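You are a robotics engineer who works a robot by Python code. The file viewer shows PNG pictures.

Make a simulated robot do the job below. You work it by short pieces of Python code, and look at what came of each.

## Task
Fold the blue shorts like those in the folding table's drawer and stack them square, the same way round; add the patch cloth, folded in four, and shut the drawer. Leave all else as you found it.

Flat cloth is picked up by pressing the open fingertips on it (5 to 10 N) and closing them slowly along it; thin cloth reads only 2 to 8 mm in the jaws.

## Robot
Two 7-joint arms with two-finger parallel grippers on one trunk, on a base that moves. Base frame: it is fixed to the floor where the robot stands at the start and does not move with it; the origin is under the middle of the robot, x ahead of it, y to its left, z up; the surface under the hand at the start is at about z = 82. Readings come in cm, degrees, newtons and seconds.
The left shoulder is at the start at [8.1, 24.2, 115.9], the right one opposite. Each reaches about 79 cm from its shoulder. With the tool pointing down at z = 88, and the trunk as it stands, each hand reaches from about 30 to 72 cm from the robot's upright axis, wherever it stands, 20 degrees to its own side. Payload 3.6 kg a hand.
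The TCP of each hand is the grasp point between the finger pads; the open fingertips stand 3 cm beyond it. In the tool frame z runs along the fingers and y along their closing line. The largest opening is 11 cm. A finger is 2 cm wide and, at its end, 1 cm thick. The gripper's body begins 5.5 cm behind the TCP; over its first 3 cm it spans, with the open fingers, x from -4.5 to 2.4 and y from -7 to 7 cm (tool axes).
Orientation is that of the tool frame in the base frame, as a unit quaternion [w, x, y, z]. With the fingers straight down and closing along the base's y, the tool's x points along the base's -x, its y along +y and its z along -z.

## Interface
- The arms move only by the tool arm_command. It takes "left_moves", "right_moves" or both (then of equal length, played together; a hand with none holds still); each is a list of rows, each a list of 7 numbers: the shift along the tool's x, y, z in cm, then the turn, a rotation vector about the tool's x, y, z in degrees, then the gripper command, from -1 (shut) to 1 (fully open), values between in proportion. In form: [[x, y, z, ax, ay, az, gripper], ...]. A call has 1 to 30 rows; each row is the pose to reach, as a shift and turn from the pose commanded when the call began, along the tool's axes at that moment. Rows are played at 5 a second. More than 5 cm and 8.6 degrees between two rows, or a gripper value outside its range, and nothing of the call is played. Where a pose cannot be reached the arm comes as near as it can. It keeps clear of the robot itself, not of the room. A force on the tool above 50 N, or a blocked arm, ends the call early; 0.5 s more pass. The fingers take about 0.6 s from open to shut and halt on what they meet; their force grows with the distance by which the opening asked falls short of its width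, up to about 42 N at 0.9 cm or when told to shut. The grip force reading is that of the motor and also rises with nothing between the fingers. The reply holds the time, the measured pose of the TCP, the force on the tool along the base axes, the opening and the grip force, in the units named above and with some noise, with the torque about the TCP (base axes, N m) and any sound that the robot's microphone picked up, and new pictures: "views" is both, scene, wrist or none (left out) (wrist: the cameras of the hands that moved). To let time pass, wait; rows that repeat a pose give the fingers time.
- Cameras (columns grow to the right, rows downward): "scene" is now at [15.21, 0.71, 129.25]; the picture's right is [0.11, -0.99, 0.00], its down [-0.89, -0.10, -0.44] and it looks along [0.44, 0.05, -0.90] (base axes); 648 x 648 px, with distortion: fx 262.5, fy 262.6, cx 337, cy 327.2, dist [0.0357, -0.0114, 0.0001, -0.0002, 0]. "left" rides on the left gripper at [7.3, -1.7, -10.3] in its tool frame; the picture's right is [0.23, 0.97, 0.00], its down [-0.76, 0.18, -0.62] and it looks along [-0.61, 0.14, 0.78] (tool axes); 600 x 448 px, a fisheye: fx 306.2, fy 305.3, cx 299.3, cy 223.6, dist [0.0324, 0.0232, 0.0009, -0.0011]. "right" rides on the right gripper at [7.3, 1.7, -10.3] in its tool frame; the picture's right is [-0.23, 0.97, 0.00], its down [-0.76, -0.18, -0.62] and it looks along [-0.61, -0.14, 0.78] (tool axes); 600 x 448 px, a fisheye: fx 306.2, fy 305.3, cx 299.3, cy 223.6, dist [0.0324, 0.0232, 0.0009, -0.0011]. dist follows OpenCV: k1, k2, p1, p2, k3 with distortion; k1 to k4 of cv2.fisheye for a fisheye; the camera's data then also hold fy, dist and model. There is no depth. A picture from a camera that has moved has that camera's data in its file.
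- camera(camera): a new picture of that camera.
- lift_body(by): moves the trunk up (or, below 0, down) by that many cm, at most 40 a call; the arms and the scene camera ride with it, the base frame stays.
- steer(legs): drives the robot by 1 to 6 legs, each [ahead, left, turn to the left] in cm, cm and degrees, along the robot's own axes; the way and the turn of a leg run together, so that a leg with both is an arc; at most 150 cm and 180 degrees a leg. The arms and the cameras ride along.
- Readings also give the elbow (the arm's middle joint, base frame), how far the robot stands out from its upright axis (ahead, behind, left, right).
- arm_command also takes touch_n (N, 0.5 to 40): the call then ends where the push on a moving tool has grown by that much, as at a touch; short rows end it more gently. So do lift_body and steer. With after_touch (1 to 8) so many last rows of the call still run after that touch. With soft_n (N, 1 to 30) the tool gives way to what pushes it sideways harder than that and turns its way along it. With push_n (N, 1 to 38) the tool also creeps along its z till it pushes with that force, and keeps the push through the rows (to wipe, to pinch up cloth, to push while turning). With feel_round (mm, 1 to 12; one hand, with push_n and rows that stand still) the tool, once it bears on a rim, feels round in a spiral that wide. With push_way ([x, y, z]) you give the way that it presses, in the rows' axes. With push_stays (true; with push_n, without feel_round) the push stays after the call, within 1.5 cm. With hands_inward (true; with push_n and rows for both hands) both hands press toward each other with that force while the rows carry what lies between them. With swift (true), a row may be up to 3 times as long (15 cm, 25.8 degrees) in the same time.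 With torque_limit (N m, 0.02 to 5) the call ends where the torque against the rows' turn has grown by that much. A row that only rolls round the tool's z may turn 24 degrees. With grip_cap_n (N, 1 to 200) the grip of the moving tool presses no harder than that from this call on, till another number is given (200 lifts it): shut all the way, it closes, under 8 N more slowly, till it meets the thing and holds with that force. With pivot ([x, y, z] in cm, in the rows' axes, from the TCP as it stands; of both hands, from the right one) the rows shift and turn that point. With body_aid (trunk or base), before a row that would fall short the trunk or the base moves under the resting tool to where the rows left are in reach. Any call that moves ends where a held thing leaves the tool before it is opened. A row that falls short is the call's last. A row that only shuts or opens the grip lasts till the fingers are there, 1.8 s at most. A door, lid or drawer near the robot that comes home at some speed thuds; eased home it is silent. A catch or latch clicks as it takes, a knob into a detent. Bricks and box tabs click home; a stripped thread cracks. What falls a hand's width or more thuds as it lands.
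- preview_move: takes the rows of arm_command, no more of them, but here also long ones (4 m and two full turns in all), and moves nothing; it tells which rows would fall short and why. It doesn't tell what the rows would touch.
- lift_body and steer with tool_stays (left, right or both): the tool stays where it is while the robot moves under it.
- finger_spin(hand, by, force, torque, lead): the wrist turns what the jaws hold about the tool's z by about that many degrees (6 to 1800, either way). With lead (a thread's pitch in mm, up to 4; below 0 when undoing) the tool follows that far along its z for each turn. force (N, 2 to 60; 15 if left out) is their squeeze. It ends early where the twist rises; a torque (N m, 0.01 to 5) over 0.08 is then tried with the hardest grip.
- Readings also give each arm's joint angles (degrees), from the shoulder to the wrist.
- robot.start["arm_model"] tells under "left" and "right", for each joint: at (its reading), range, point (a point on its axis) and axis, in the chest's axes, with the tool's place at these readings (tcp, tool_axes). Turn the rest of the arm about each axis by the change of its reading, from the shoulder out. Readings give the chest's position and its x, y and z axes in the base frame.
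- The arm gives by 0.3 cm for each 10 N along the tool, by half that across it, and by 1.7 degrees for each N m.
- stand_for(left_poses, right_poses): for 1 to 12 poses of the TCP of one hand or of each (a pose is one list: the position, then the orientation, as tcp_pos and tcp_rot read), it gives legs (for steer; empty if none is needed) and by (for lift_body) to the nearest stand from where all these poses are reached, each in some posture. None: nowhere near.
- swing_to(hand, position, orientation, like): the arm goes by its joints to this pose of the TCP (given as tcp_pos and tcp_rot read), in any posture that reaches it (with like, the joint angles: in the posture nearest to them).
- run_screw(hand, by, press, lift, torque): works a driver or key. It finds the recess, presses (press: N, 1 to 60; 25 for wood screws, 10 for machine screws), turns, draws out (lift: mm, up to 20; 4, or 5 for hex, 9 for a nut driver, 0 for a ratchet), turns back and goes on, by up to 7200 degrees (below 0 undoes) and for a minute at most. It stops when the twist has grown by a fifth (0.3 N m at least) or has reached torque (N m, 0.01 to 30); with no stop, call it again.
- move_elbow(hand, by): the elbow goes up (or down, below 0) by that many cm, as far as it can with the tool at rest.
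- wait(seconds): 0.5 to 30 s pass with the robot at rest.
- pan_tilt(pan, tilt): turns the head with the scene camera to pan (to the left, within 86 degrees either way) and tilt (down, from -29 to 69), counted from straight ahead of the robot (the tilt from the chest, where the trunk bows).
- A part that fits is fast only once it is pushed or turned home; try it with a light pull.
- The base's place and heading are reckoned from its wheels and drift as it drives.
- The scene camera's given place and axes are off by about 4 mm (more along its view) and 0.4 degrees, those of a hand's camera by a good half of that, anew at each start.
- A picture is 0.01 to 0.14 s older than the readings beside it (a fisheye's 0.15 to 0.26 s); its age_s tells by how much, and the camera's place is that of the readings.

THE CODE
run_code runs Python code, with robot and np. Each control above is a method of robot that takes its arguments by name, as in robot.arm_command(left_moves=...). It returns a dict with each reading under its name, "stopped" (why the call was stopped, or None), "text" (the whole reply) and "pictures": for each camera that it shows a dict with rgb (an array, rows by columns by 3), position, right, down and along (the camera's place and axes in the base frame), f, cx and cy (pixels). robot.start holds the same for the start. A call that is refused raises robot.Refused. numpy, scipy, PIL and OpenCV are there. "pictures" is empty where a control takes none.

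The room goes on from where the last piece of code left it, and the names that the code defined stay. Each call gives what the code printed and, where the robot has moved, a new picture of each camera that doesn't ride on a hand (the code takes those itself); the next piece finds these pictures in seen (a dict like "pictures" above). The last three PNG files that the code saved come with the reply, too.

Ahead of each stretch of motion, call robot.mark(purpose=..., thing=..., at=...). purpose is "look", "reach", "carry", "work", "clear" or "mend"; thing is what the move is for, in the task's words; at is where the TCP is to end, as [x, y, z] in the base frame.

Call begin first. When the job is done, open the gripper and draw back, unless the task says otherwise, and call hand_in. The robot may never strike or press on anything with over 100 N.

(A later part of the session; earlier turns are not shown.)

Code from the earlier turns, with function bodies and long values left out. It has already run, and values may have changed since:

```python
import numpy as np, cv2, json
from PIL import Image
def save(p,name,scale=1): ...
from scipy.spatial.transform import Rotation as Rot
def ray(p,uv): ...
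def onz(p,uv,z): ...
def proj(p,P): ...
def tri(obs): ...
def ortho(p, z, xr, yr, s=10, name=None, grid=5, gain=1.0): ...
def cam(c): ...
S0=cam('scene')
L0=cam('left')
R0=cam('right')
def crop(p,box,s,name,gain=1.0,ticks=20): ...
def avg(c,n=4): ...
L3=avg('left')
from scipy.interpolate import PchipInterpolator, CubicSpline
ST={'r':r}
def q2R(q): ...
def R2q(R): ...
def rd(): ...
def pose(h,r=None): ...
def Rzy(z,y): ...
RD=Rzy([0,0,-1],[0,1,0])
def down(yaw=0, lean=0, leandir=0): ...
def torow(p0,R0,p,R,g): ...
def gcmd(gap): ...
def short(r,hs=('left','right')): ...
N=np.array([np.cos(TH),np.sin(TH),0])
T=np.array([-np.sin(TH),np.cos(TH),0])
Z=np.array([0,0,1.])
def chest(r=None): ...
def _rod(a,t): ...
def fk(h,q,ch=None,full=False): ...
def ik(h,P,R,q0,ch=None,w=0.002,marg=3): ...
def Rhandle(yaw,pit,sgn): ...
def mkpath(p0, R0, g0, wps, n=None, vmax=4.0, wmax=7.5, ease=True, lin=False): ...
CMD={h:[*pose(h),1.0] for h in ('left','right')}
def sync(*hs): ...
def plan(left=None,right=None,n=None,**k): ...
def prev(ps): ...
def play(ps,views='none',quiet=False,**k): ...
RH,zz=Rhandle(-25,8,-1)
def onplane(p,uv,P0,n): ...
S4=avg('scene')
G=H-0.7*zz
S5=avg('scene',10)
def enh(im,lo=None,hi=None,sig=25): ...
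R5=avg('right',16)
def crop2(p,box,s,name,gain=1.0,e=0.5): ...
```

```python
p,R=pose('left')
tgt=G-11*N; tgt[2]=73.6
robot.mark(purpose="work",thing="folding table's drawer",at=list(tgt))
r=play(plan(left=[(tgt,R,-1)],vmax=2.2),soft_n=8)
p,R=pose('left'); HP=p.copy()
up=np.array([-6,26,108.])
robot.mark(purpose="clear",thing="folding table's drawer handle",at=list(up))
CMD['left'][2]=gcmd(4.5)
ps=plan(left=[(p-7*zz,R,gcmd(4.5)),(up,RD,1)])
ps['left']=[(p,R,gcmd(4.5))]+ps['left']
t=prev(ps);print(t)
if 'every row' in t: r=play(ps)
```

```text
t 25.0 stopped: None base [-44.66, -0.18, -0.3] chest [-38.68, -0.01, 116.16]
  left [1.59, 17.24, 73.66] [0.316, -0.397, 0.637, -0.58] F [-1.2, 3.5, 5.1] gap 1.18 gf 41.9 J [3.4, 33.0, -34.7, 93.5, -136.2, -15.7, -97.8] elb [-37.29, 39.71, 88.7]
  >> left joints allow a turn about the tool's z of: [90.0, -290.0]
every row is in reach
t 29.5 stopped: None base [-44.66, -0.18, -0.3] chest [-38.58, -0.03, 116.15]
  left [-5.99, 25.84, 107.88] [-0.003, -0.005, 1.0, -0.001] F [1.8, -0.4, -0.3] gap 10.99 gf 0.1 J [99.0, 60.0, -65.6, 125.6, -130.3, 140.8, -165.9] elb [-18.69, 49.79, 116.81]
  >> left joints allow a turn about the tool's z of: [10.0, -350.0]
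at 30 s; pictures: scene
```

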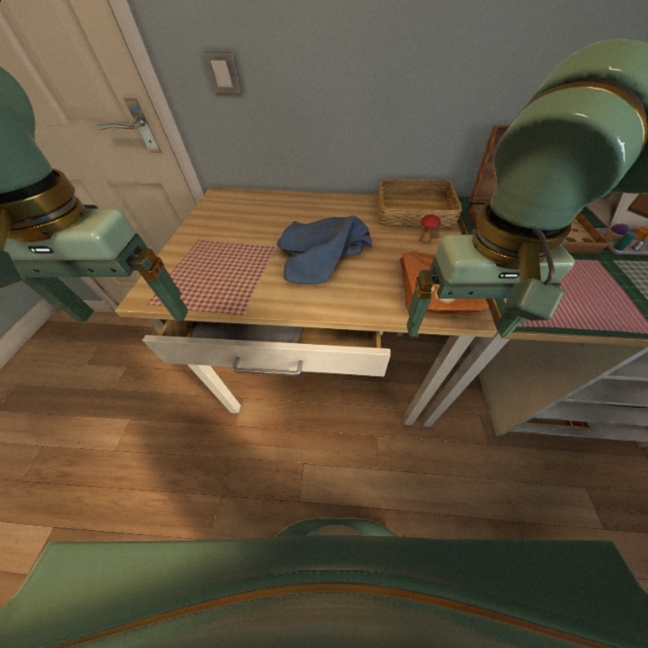

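```python
print('wall foot',onz(S4,[(50,311),(2,370)],0))
print('wall foot L',onz(L3,[(800/1.6,440/1.6),(955/1.6,240/1.6)],0))
print('stool feet',onz(L3,[(905/1.6,160/1.6),(943/1.6,60/1.6)],0))
print('table legs',onz(S4,[(236,412),(409,424),(427,425)],0))
for nm,o in dict(corner=[(S0,(295.5,259)),(L0,(222,196.5)),(R0,(532,163))],band=[(S0,(405,298)),(R0,(366,141))],b2=[(S0,(388,336)),(R0,(379,58))]).items():
    print(nm,tri(o))
print(ST['r']['stands out'])
```

```text
wall foot [[ 87.73 185.05   0.  ]
 [ 44.76 182.84   0.  ]]
wall foot L [[ 86.72 180.23   0.  ]
 [-12.15 185.22   0.  ]]
stool feet [[-25.3  143.54   0.  ]
 [-55.96 139.74   0.  ]]
table legs [[ 20.17  50.44   0.  ]
 [ 13.96 -35.27   0.  ]
 [ 13.52 -43.9    0.  ]]
corner (array([52.93, 14.1 , 83.22]), [0.31573770207890395, 0.1385518450222544, 0.18658121691764423])
band (array([46.02, -9.97, 82.82]), [0.010659601391427851, 0.010659601391424366])
b2 (array([36.99, -6.98, 82.21]), [0.27936277589052383, 0.27936277589053304])
[44.0, 30.0, 57.0, 51.0]
at 30 s; pictures: none, as the robot has not moved
```

```python
robot.mark(purpose="reach",thing="blue shorts",at=[25,-5,105.6])
r=robot.steer(legs=[[32,15,-3.7]]); short(r); sync()
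print(r['stands out'])
S6=avg('scene',8);R6=avg('right',8);L6=avg('left',8)
save(S6,'s.png',1.6);save(R6,'r.png',1.6);save(L6,'l.png',1.6)
```

```text
t 34.2 stopped: None base [-13.29, 13.2, -4.3] chest [-7.39, 12.91, 116.14]
  left [27.06, 36.36, 107.86] [-0.002, 0.031, 1.0, -0.001] F [1.4, -0.3, -0.4] gap 10.99 gf 0.0 J [98.9, 60.0, -65.5, 125.6, -130.4, 140.7, -165.9] elb [16.11, 61.2, 116.71]
  right [23.08, -5.55, 105.62] [-0.001, 0.036, 0.999, 0.001] F [-0.1, 0.0, -0.2] gap 10.99 gf 0.1 J [119.8, 45.2, -93.9, 126.9, -107.6, 109.2, -134.1] elb [13.79, -32.99, 123.89]
[44.0, 33.0, 57.0, 51.0]
at 34 s; pictures: scene, s.png, r.png, l.png
```

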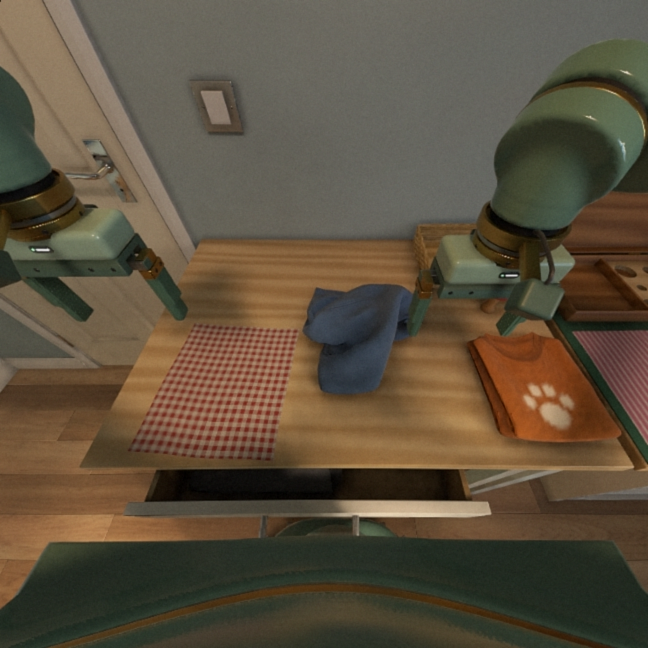

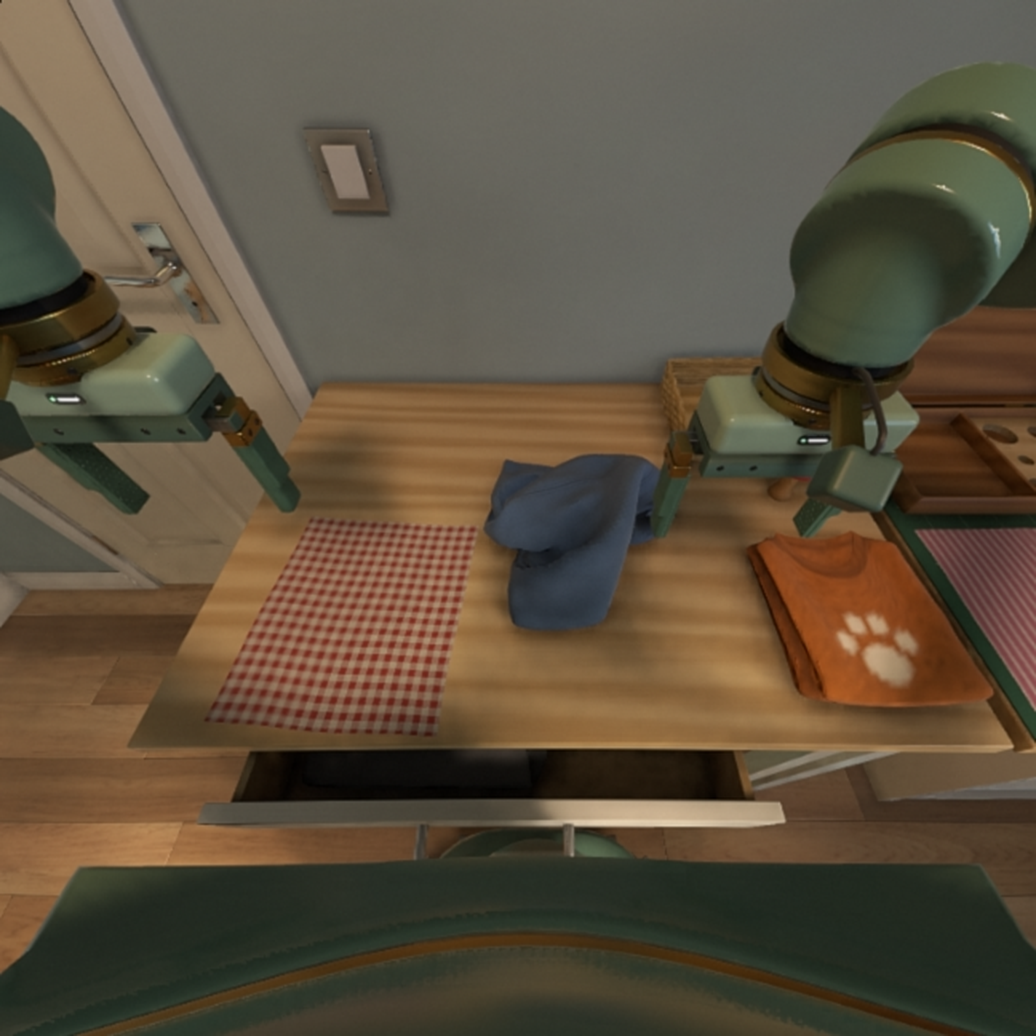

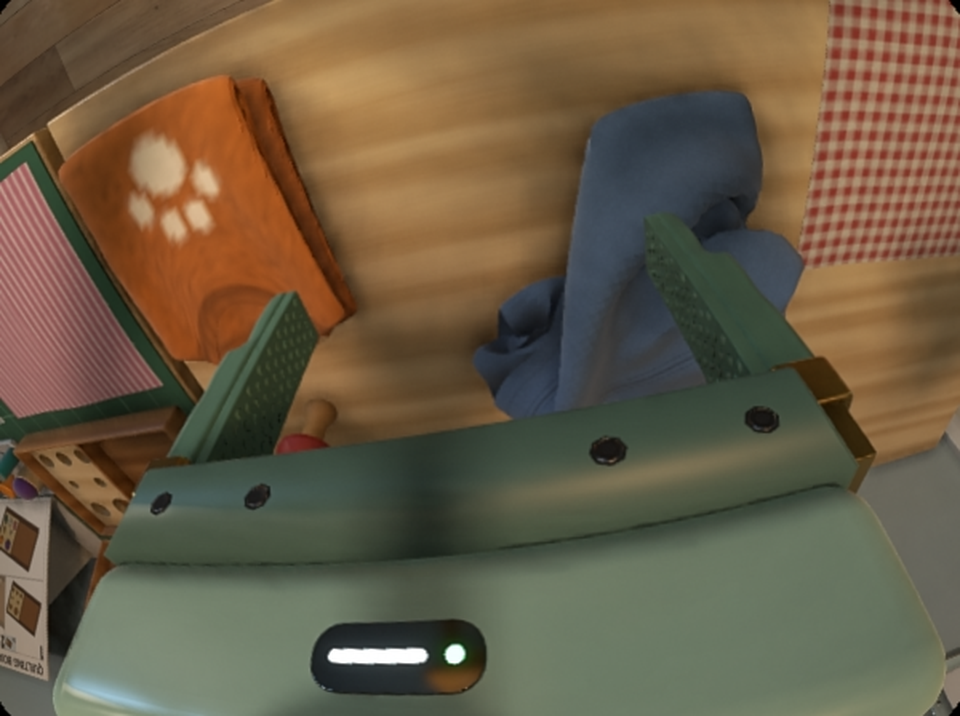

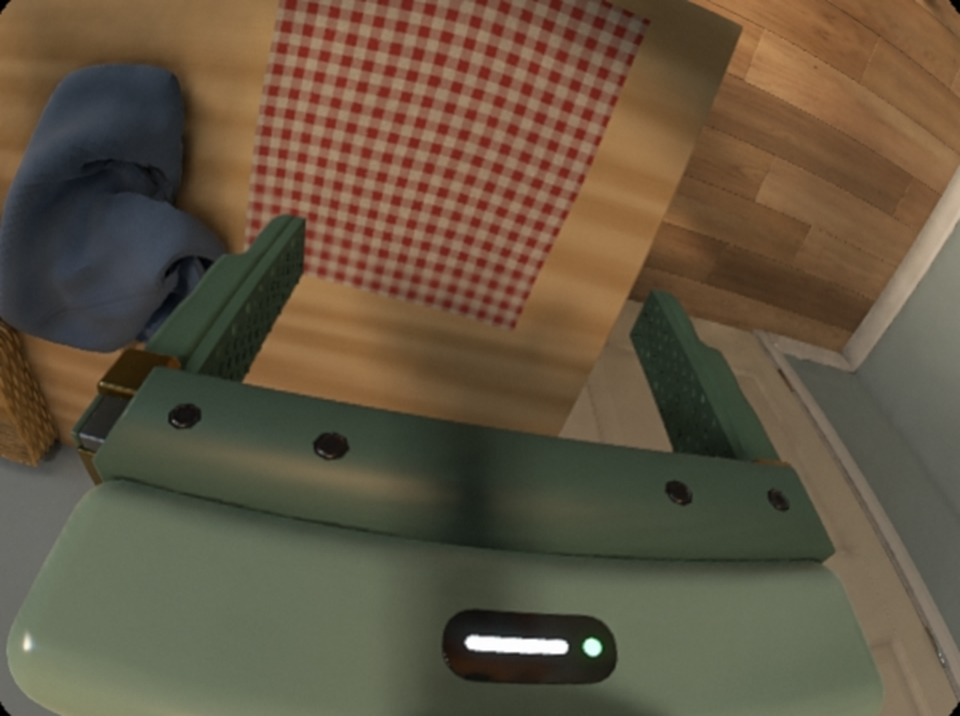

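```python
def W(u,v,z): return u*N+v*T+z*Z
def UV(P):
    P=np.array(P,float); return np.stack([P@N,P@T,P[...,2]],-1)
def D(yaw=0,lean=0,leandir=0): return Rot.from_euler('z',-4,degrees=True)*down(yaw,lean,leandir)
def tab(p):
    q=dict(p)
    for k in ('position','right','down','along'): q[k]=UV(p[k])
    return q
def top(p,z=82.3,ur=(5,78),vr=(-25,60),s=12,name='o.png',gain=1.5,grid=5): return ortho(tab(p),z,ur,vr,s,name,grid,gain)
def at(P): return [round(float(x),1) for x in P]
tg=np.array([45,-5,97.])
robot.mark(purpose="reach",thing="blue shorts' waistband",at=at(tg))
r=play(plan(right=[(tg,D(0),gcmd(9))]))
R7=avg('right',8); crop2(R7,(120,0,560,290),2.4,'a.png',1.9)
top(S6)
```

```text
t 36.1 stopped: None base [-13.31, 13.2, -4.3] chest [-7.4, 12.94, 116.14]
  right [44.94, -5.0, 97.03] [-0.001, 0.034, 0.999, -0.003] F [-0.1, 0.1, 0.0] gap 9.03 gf 0.0 J [107.7, 21.2, -103.6, 69.7, -110.0, 99.6, -164.1] elb [21.91, -22.21, 119.3]
  >> right joints allow a turn about the tool's z of: [360.0, -10.0]
at 36 s; pictures: scene, a.png, o.png
```

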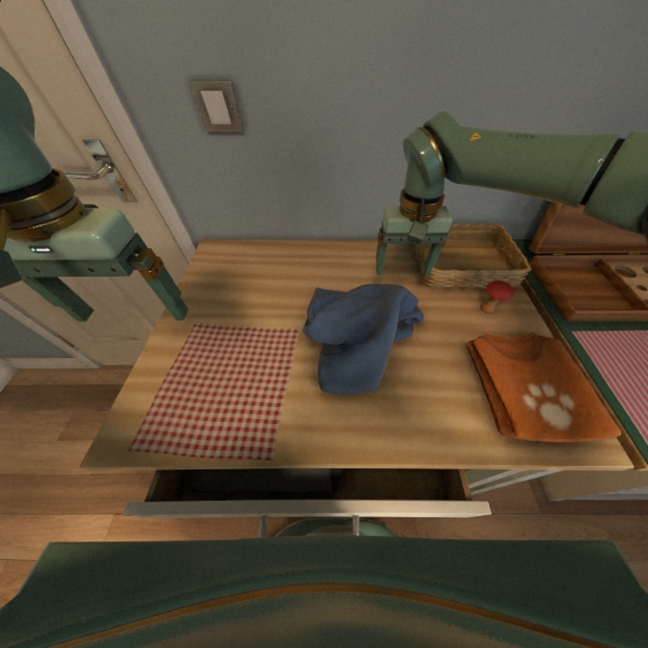

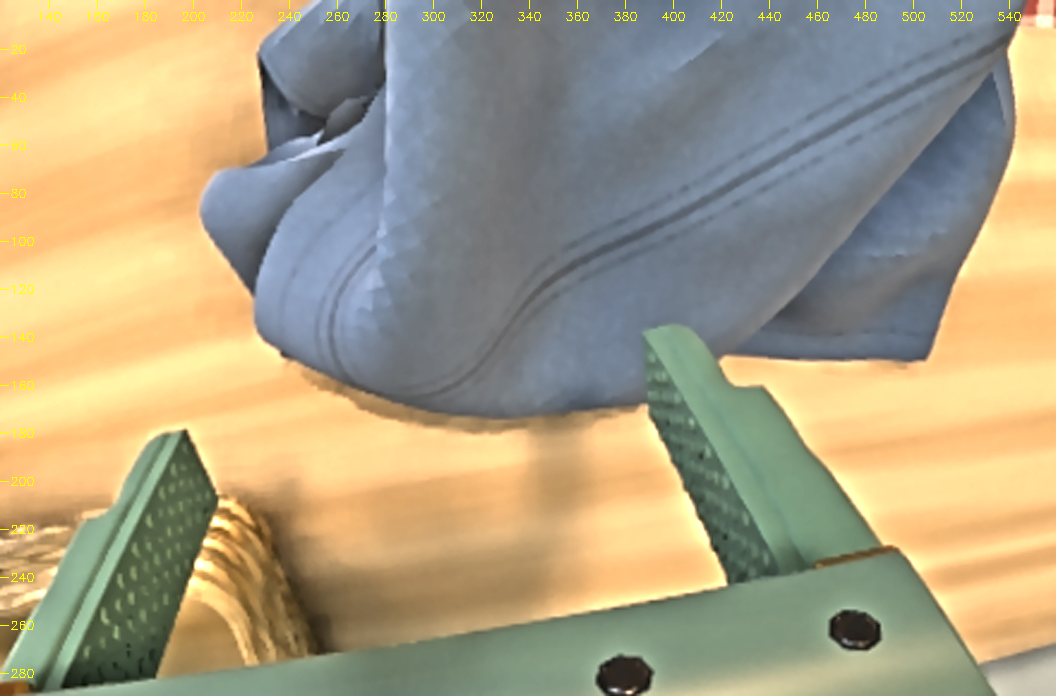

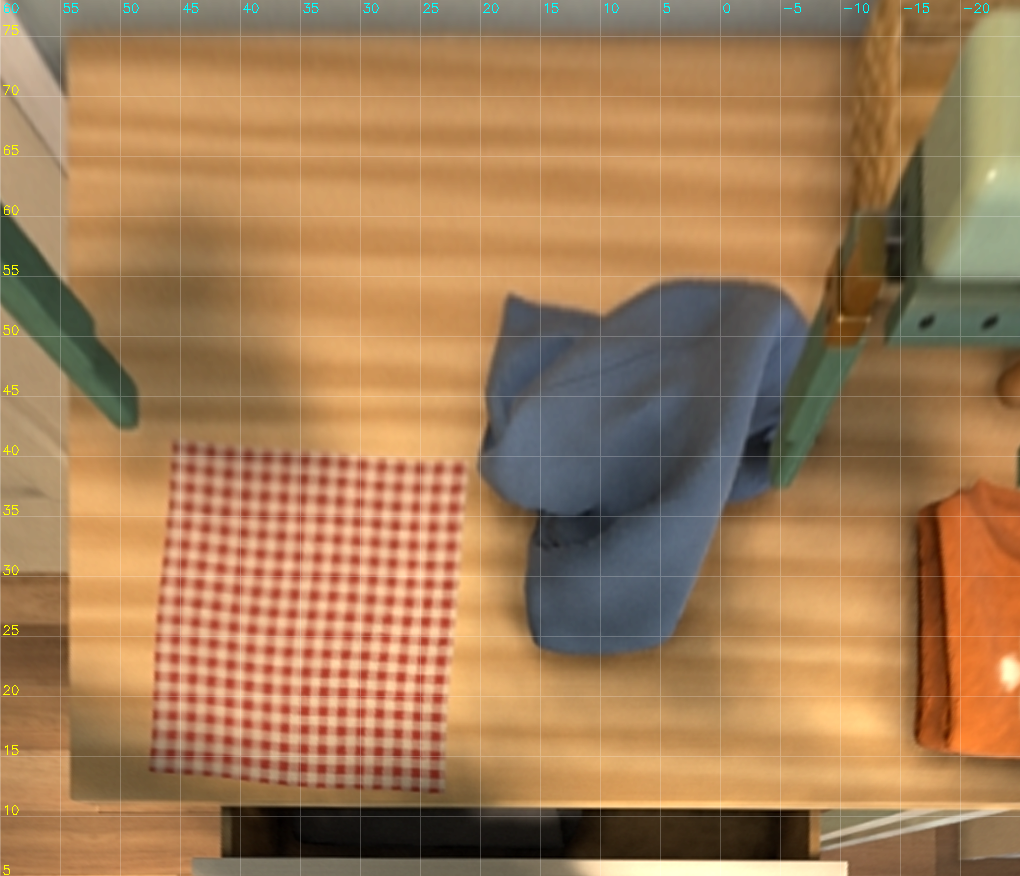

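```python
tg=np.array([38.5,-8.5,91.5])
robot.mark(purpose="reach",thing="blue shorts' waistband",at=at(tg))
r=play(plan(right=[(tg,D(0),gcmd(8))],vmax=3))
R8=avg('right',10); crop2(R8,(180,0,480,260),3.6,'a.png',1.8)
S8=avg('scene',10); crop2(S8,(350,270,450,370),9,'b.png',1.8)
```

```text
t 37.9 stopped: None base [-13.3, 13.2, -4.3] chest [-7.39, 12.94, 116.14]
  right [38.5, -8.47, 91.55] [-0.001, 0.034, 0.999, 0.0] F [0.2, 0.1, 0.0] gap 7.99 gf 0.1 J [103.5, 34.7, -104.7, 91.3, -114.7, 92.3, -152.0] elb [18.71, -28.79, 116.79]
  >> right joints allow a turn about the tool's z of: [350.0, -20.0]
at 38 s; pictures: scene, a.png, b.png
```

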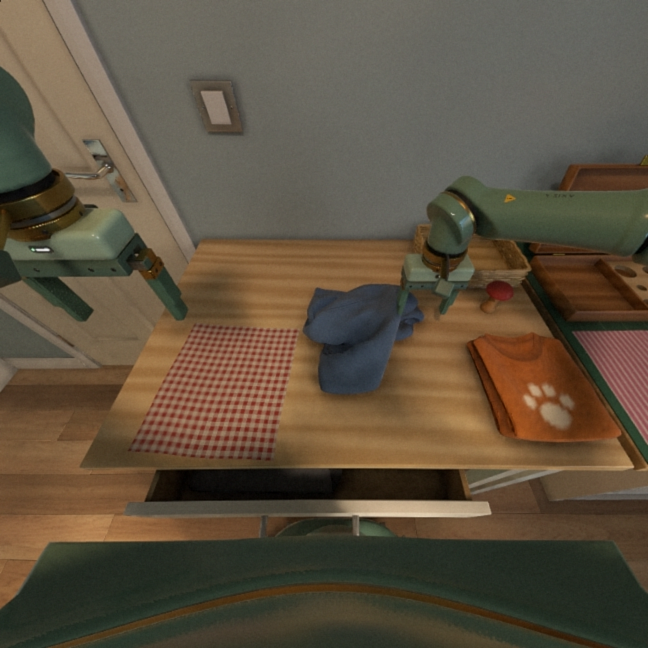

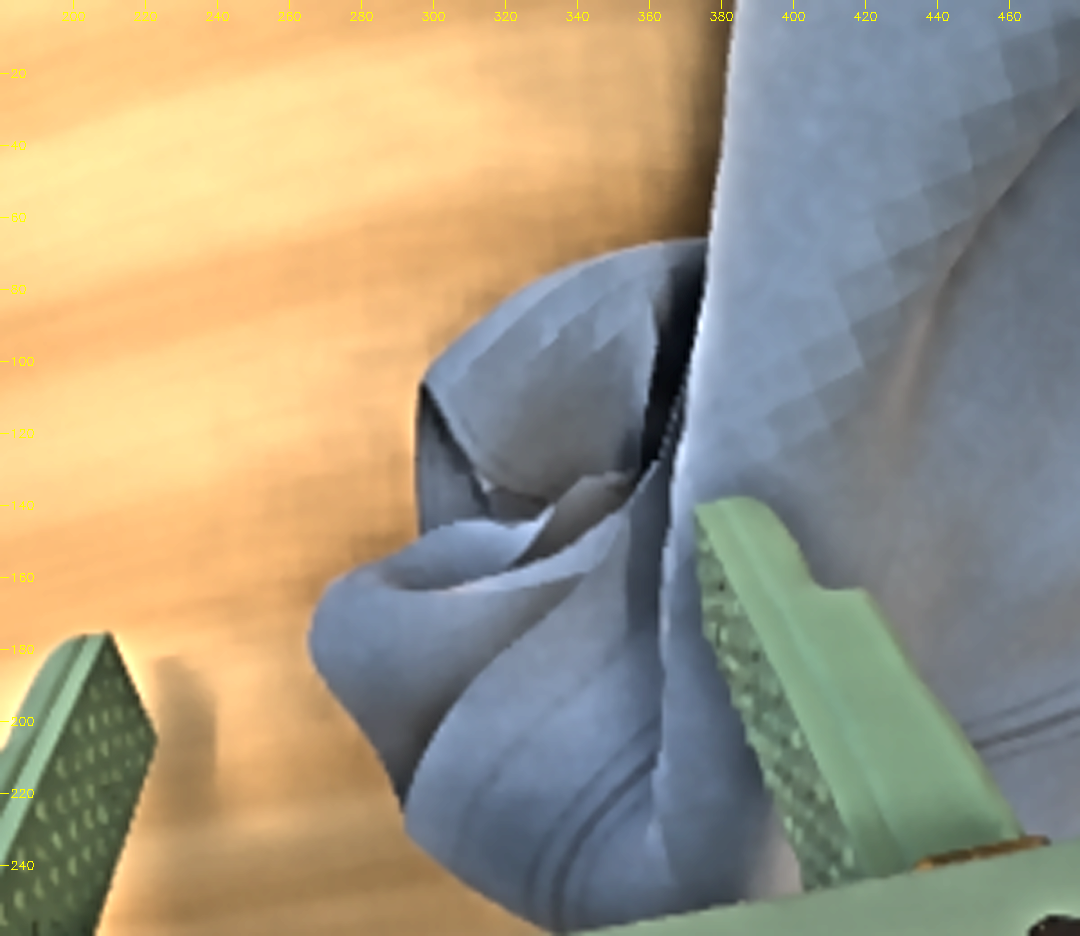

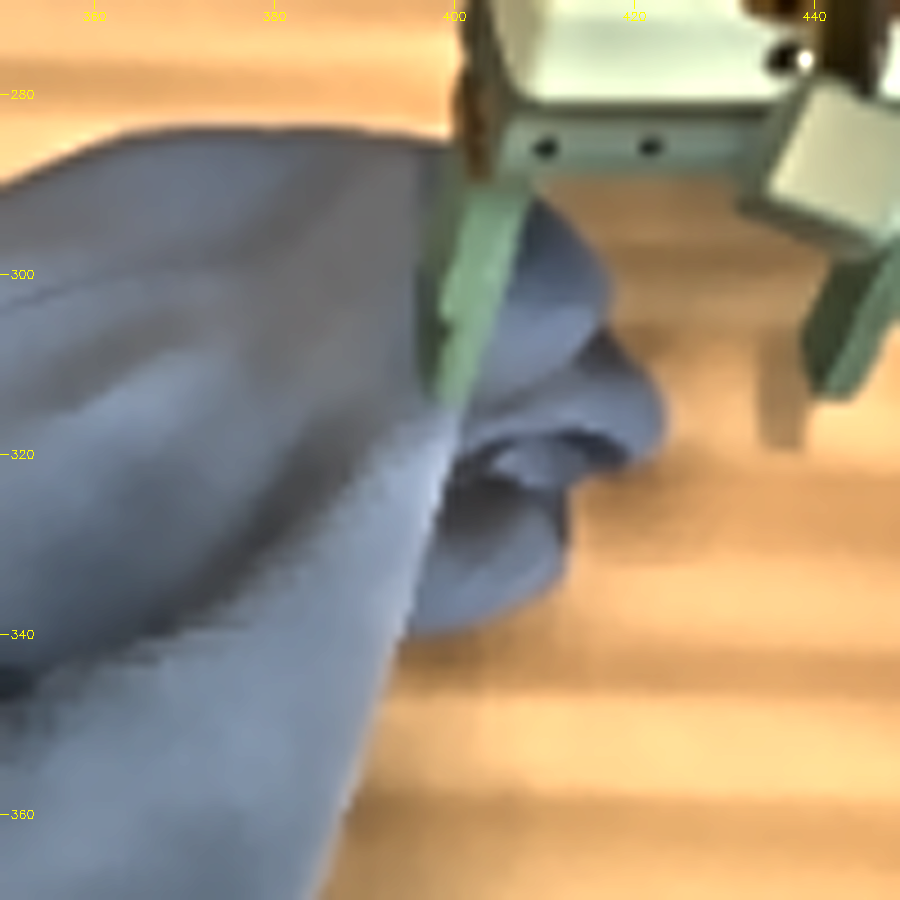

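```python
def t3(*o):
    X,e=tri(list(o)); return UV(X),np.round(e,2)
print('corner',t3((R7,(228,22)),(R8,(297,105))),t3((R0,(379,58)),(R8,(297,105))),t3((S8,(412.5,332)),(R8,(297,105))))
print('upper edge end',t3((R7,(252,49)),(R8,(315,137))))
print('lobe b tip',t3((R7,(203,88)),(R8,(266,176))),t3((S8,(423,316)),(R8,(266,176))))
print('band junction',t3((R7,(226,122)),(R8,(292,223))),t3((S8,(416,306)),(R8,(292,223))))
print('side seam',UV(onz(R8,[(297,105),(320,82),(345,70),(375,66)],82.6)))
print('lower edge',UV(onz(R8,[(295,125),(297,149)],82.3)))
for z in (86,87,88,89): print(z,'ridge R8',UV(onz(R8,[(380,40),(375,90),(367,130)],z)).round(1).tolist(),'S',UV(onz(S8,[(390,352),(396,333),(400,316)],z)).round(1).tolist())
```

```text
corner (array([37.08, -5.44, 82.99]), array([0.03, 0.03])) (array([36.61, -5.29, 85.09]), array([0.1, 0.1])) (array([37.14, -5.06, 83.68]), array([0.43, 0.43]))
upper edge end (array([39.73, -4.63, 82.16]), array([0.25, 0.25]))
lobe b tip (array([41.35, -8.7 , 83.57]), array([0.07, 0.07])) (array([40.97, -7.96, 84.69]), array([0.46, 0.46]))
band junction (array([44.1 , -7.36, 85.61]), array([0.11, 0.11])) (array([48.72, -8.62, 79.78]), array([0.11, 0.11]))
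side seam [[37.21 -5.5  82.6 ]
 [36.04 -3.77 82.6 ]
 [35.59 -2.12 82.6 ]
 [35.66 -0.24 82.6 ]]
lower edge [[38.63 -5.97 82.3 ]
 [40.39 -6.25 82.3 ]]
86 ridge R8 [[33.7, -0.5, 86.0], [36.2, -1.1, 86.0], [38.4, -1.8, 86.0]] S [[30.7, 1.6, 86.0], [35.4, -0.3, 86.0], [40.1, -1.9, 86.0]]
87 ridge R8 [[33.6, -0.7, 87.0], [36.0, -1.3, 87.0], [38.0, -2.0, 87.0]] S [[30.0, 1.8, 87.0], [34.7, -0.0, 87.0], [39.3, -1.6, 87.0]]
88 ridge R8 [[33.4, -0.9, 88.0], [35.7, -1.5, 88.0], [37.6, -2.1, 88.0]] S [[29.4, 2.0, 88.0], [33.9, 0.2, 88.0], [38.4, -1.3, 88.0]]
89 ridge R8 [[33.3, -1.2, 89.0], [35.4, -1.7, 89.0], [37.2, -2.2, 89.0]] S [[28.7, 2.3, 89.0], [33.2, 0.5, 89.0], [37.6, -0.9, 89.0]]
at 38 s; pictures: none, as the robot has not moved
```

```python
def rollpath(h,wps,yaws,n,mk=lambda y:D(y)):
    # positions on a smooth curve, pure roll between yaws
    p0,R0,g0=CMD[h]; P=np.array([p0]+[w[0] for w in wps]); G=[g0]+[w[1] for w in wps]
    s=np.linspace(0,1,len(P)); t=np.linspace(0,1,n+1)[1:]
    pp=PchipInterpolator(s,P)(t); gg=np.interp(t,s,G); yy=np.interp(t,s,yaws)
    return [(pp[i],mk(yy[i]),gg[i]) for i in range(n)]
YA=-168
ps={'right':rollpath('right',[(W(38.2,-6.2,93),gcmd(6)),(W(37.8,-6.0,91),gcmd(5.5))],[0,YA/2,YA],8)}
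ps['right']+=[(W(37.7,-5.8,89.3),D(YA),gcmd(5.5)),(W(37.7,-5.2,87.9),D(YA),gcmd(5.5)),(W(37.7,-4.6,87.2),D(YA),gcmd(5.5))]
print(prev(ps))
robot.mark(purpose="reach",thing="blue shorts' waist corner",at=at(W(37.7,-4.5,85)))
r=play(ps)
R9=avg('right',4); crop2(R9,(150,40,470,300),3,'a.png',1.8)
```

```text
every row is in reach
Traceback (most recent call last):
  File "code23", line 13, in <module>
    r=play(ps)
  File "code10", line 37, in play
    r=robot.arm_command(**args,**k); ST['r']=r
Refused: row 1 steps farther than a row can; nothing moved
at 38 s; pictures: scene
```

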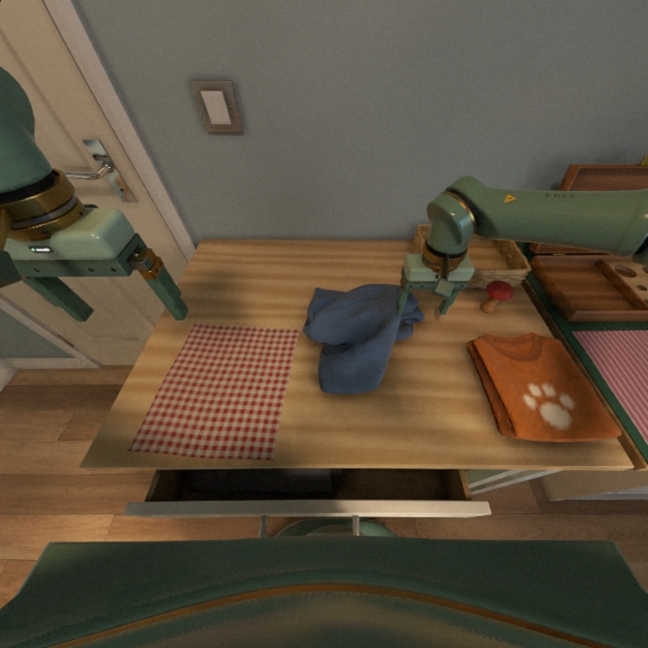

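```python
ps={'right':rollpath('right',[(W(38.2,-6.4,92.5),gcmd(6)),(W(37.8,-6.0,90.5),gcmd(5.5))],[0,YA/2,YA],20)}
ps['right']+=[(W(37.7,-5.8,89.0),D(YA),gcmd(5.5)),(W(37.7,-5.2,87.8),D(YA),gcmd(5.5)),(W(37.7,-4.6,87.2),D(YA),gcmd(5.5))]
robot.mark(purpose="reach",thing="blue shorts' waist corner",at=at(W(37.7,-4.5,85)))
r=play(ps)
R9=avg('right',4); crop2(R9,(150,40,470,300),3,'a.png',1.8)
```

```text
t 43.0 stopped: None base [-13.3, 13.2, -4.3] chest [-7.39, 12.93, 116.15]
  right [37.33, -7.24, 87.19] [-0.001, 0.997, 0.072, -0.001] F [0.4, 0.4, -0.3] gap 5.48 gf 0.0 J [82.8, 34.5, -83.2, 92.3, -137.6, 106.1, 11.1] elb [17.79, -28.51, 108.22]
  >> right joints allow a turn about the tool's z of: [170.0, -190.0]
at 43 s; pictures: scene, a.png
```

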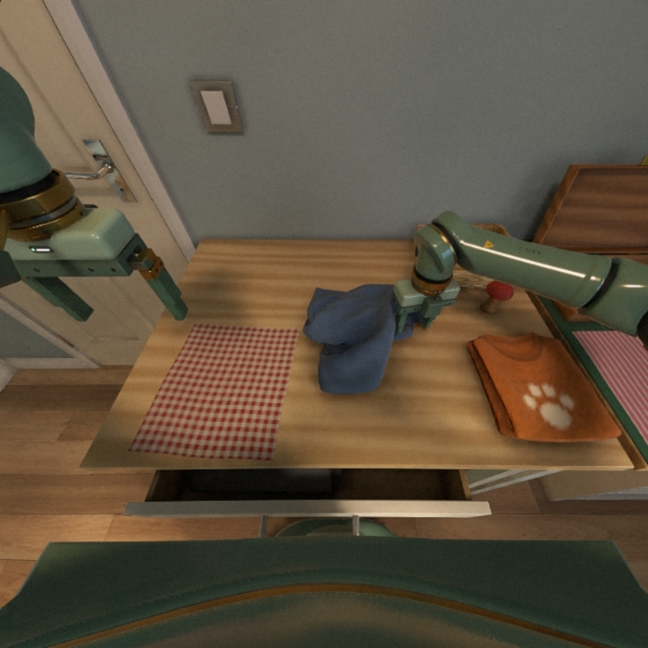

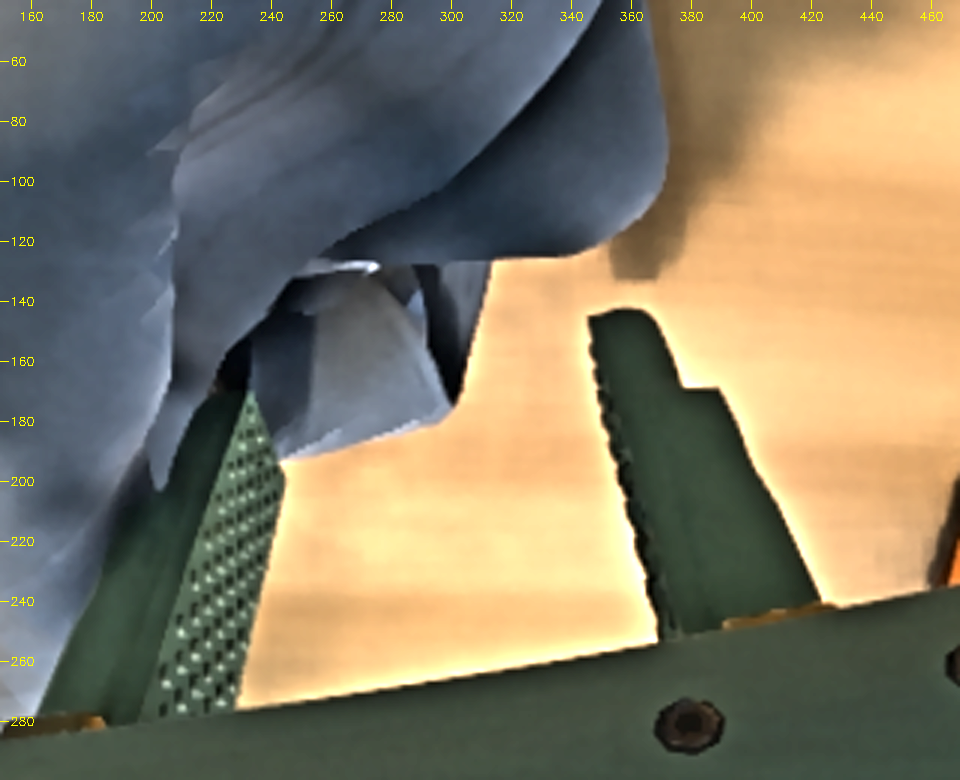

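```python
print('corner',t3((R9,(301,175)),(R8,(297,105))))
def pinch(hs,gap0,force=6,n=6,depth=3.5,ret=False):
    # descend till touch, then shut slowly under push
    if isinstance(hs,str): hs=[hs]
    for h in hs:
        p,R,g=CMD[h]
        k=int(np.ceil(depth/0.45))
        r=play({h:[(p-Z*depth*(i+1)/k,R,g) for i in range(k)]},touch_n=4,quiet=True)
        print(h,'touch',r['stopped'],UV(r[h+'_tcp_pos']),r[h+'_force'])
    rows={h:[(CMD[h][0],CMD[h][1],g_) for g_ in list(np.linspace(CMD[h][2],-1,n+1))[1:]+[-1]] for h in hs}
    kw={}
    h=hs[-1]; d=CMD[h][1].inv().apply(-Z)
    if d[2]<0.99: kw['push_way']=[float(x) for x in d]
    return play(rows,push_n=force,**kw)
robot.mark(purpose="reach",thing="blue shorts' waist corner",at=at(W(37.7,-4.6,85)))
r=pinch('right',5.5)
R9=avg('right',4); crop2(R9,(150,40,470,300),3,'a.png',1.8)
```

```text
corner (array([37.09, -5.08, 83.11]), array([0.38, 0.38]))
right touch stopped in row 7 (right hand): the force on the tool changed by as much as was asked; the commanded pose now lies on the row's line, as far along as the tool got [37.68 -4.55 85.19] [0.2, -0.4, 2.1]
t 47.5 stopped: None base [-13.31, 13.2, -4.3] chest [-7.48, 12.97, 116.14]
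  right [37.28, -7.2, 85.14] [-0.003, 0.997, 0.071, 0.0] F [-1.1, 1.2, 6.2] gap 0.33 gf 41.5 J [80.5, 34.1, -83.4, 90.9, -138.1, 103.4, 11.8] elb [17.51, -28.28, 106.99]
  >> right joints allow a turn about the tool's z of: [170.0, -200.0]
at 48 s; pictures: scene, a.png
```

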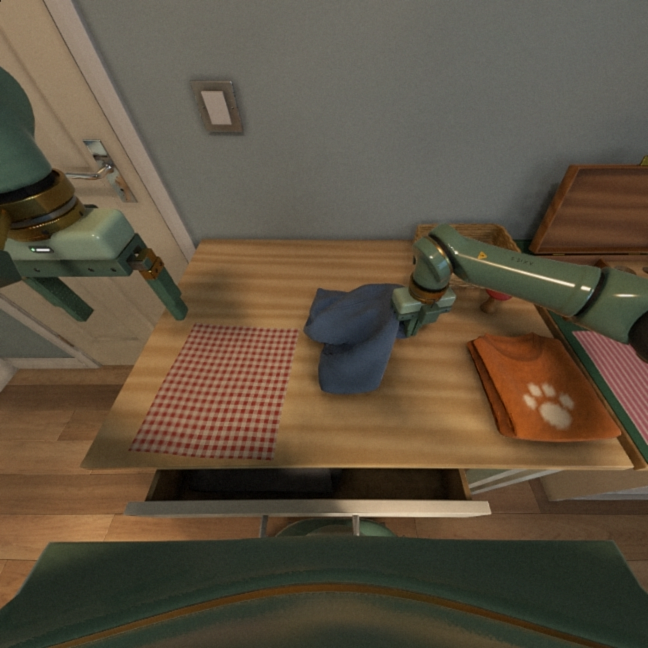

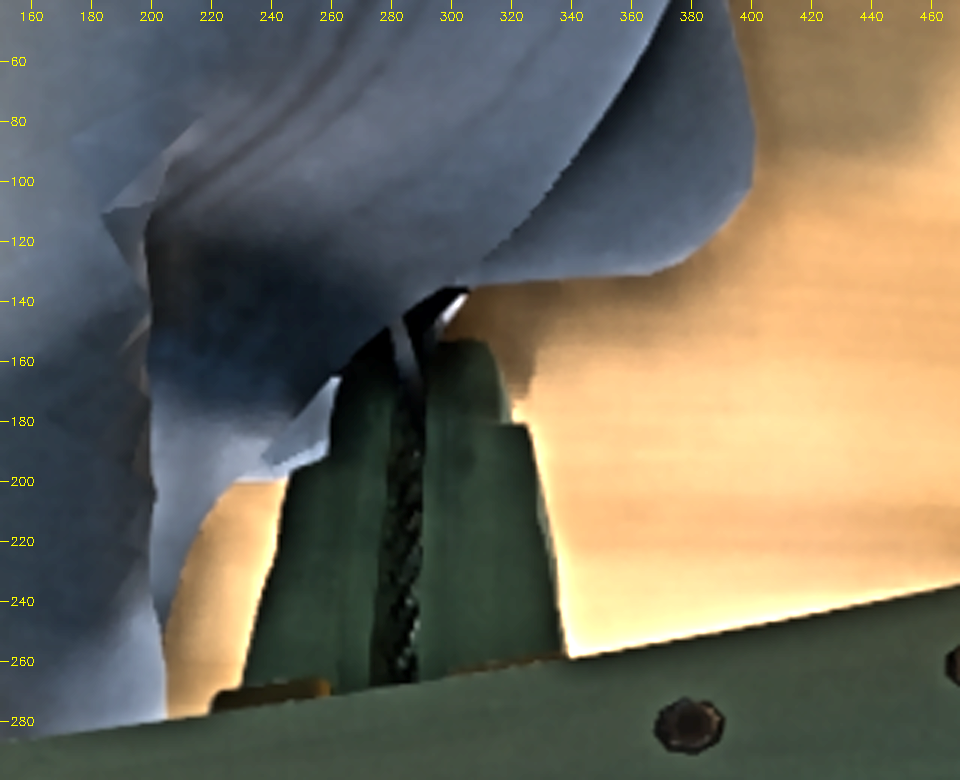

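```python
w1=[(W(35,-6,92),D(-160),-1),(W(36,-2,106),D(-130,10,0),-1),(W(40,3,122),D(-100,30,0),-1)]
ps=plan(right=w1,vmax=3.2); print(len(ps['right']),prev(ps))
ps2=plan(right=w1+[(W(42,5,150),D(-90,65,0),-1)],vmax=3.2); print(prev(ps2))
robot.mark(purpose="work",thing="blue shorts",at=at(W(40,3,122)))
r=play(ps)
S9=avg('scene',4); crop2(S9,(220,60,520,420),3,'a.png',1.6)
```

```text
13 every row is in reach
every row is in reach
t 51.2 stopped: None base [-13.3, 13.2, -4.3] chest [-7.37, 12.94, 116.09]
  right [40.01, 0.42, 121.75] [0.176, 0.762, 0.593, 0.189] F [-0.1, 0.2, -1.4] gap 0.3 gf 42.0 J [128.4, 24.4, -86.0, 92.5, -129.4, 115.1, -50.3] elb [17.81, -23.4, 130.11]
  >> right joints allow a turn about the tool's z of: [240.0, -130.0]
at 53 s; pictures: scene, a.png
```

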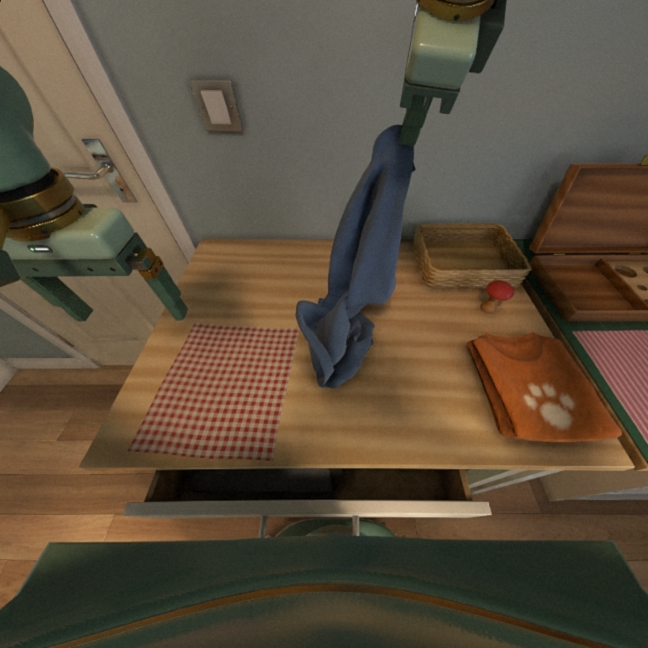

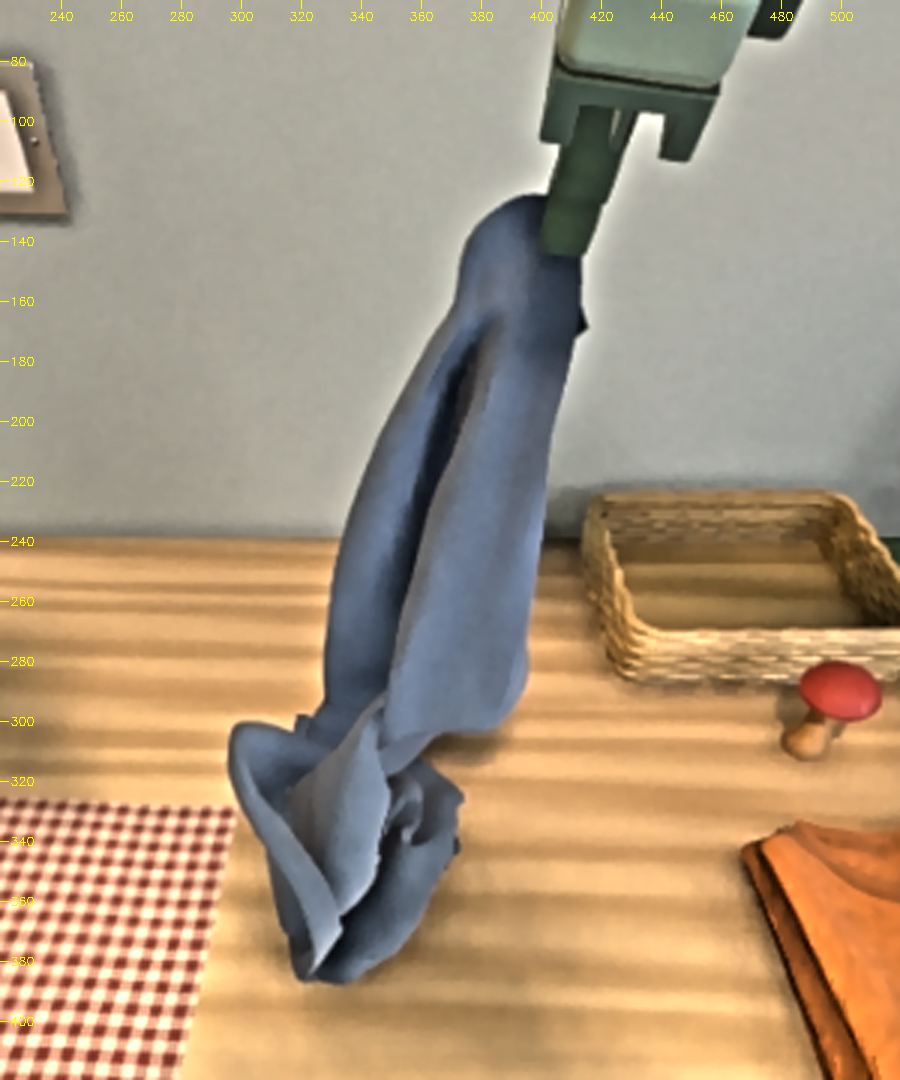

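```python
R9=avg('right',6); crop2(R9,(100,0,500,300),2.5,'b.png',1.8)
tg=W(40,8,152)
ps=plan(right=[(tg,D(-90,65,0),-1)],vmax=3.2); t=prev(ps);print(t)
robot.mark(purpose="work",thing="blue shorts",at=at(tg))
if 'every row' in t:
    r=play(ps)
    r=robot.pan_tilt(pan=0,tilt=12); ST['r']=r
    S10=avg('scene',6); crop2(S10,(200,0,520,648),1.8,'a.png',1.5)
```

```text
every row is in reach
t 55.5 stopped: None base [-13.3, 13.2, -4.3] chest [-7.37, 12.94, 116.12]
  right [40.38, 5.62, 151.78] [0.395, 0.617, 0.575, 0.364] F [-0.4, 0.0, -2.4] gap 0.3 gf 41.7 J [154.3, 3.6, -84.9, 51.8, -134.4, 105.3, -75.4] elb [10.78, -11.72, 141.41]
  >> right joints allow a turn about the tool's z of: [260.0, -100.0]
at 59 s; pictures: scene, b.png, a.png
```

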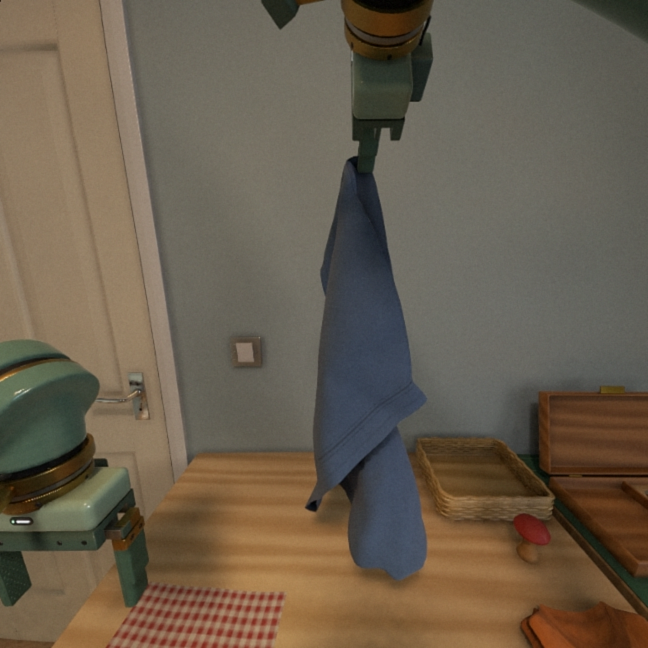

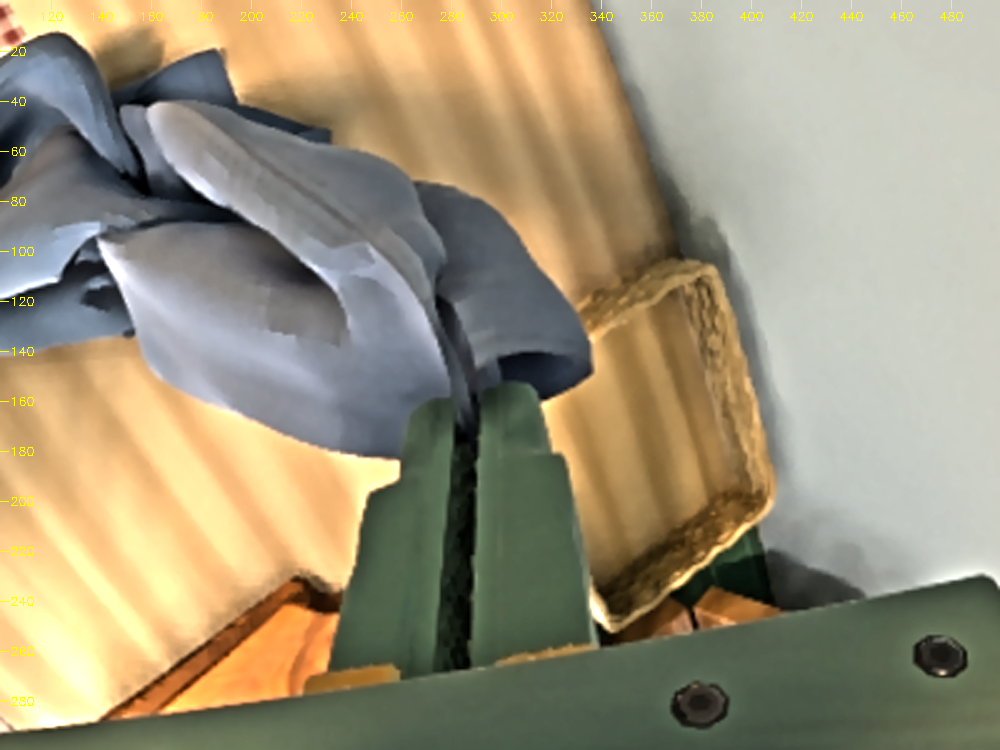

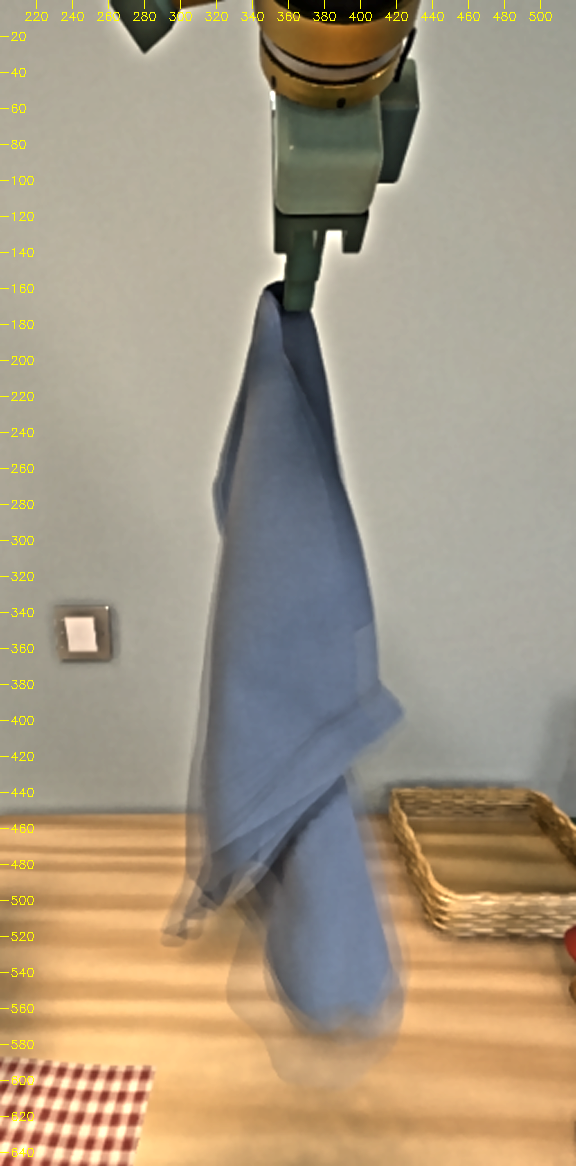

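```python
import time
time.sleep(2)
S10=avg('scene',4); crop2(S10,(250,140,490,620),2.4,'a.png',1.6)
L10=avg('left',4); save(L10,'l.png',1.5)
R10=avg('right',4); save(R10,'r.png',1.6)
```

```text
at 67 s; pictures: a.png, l.png, r.png
```

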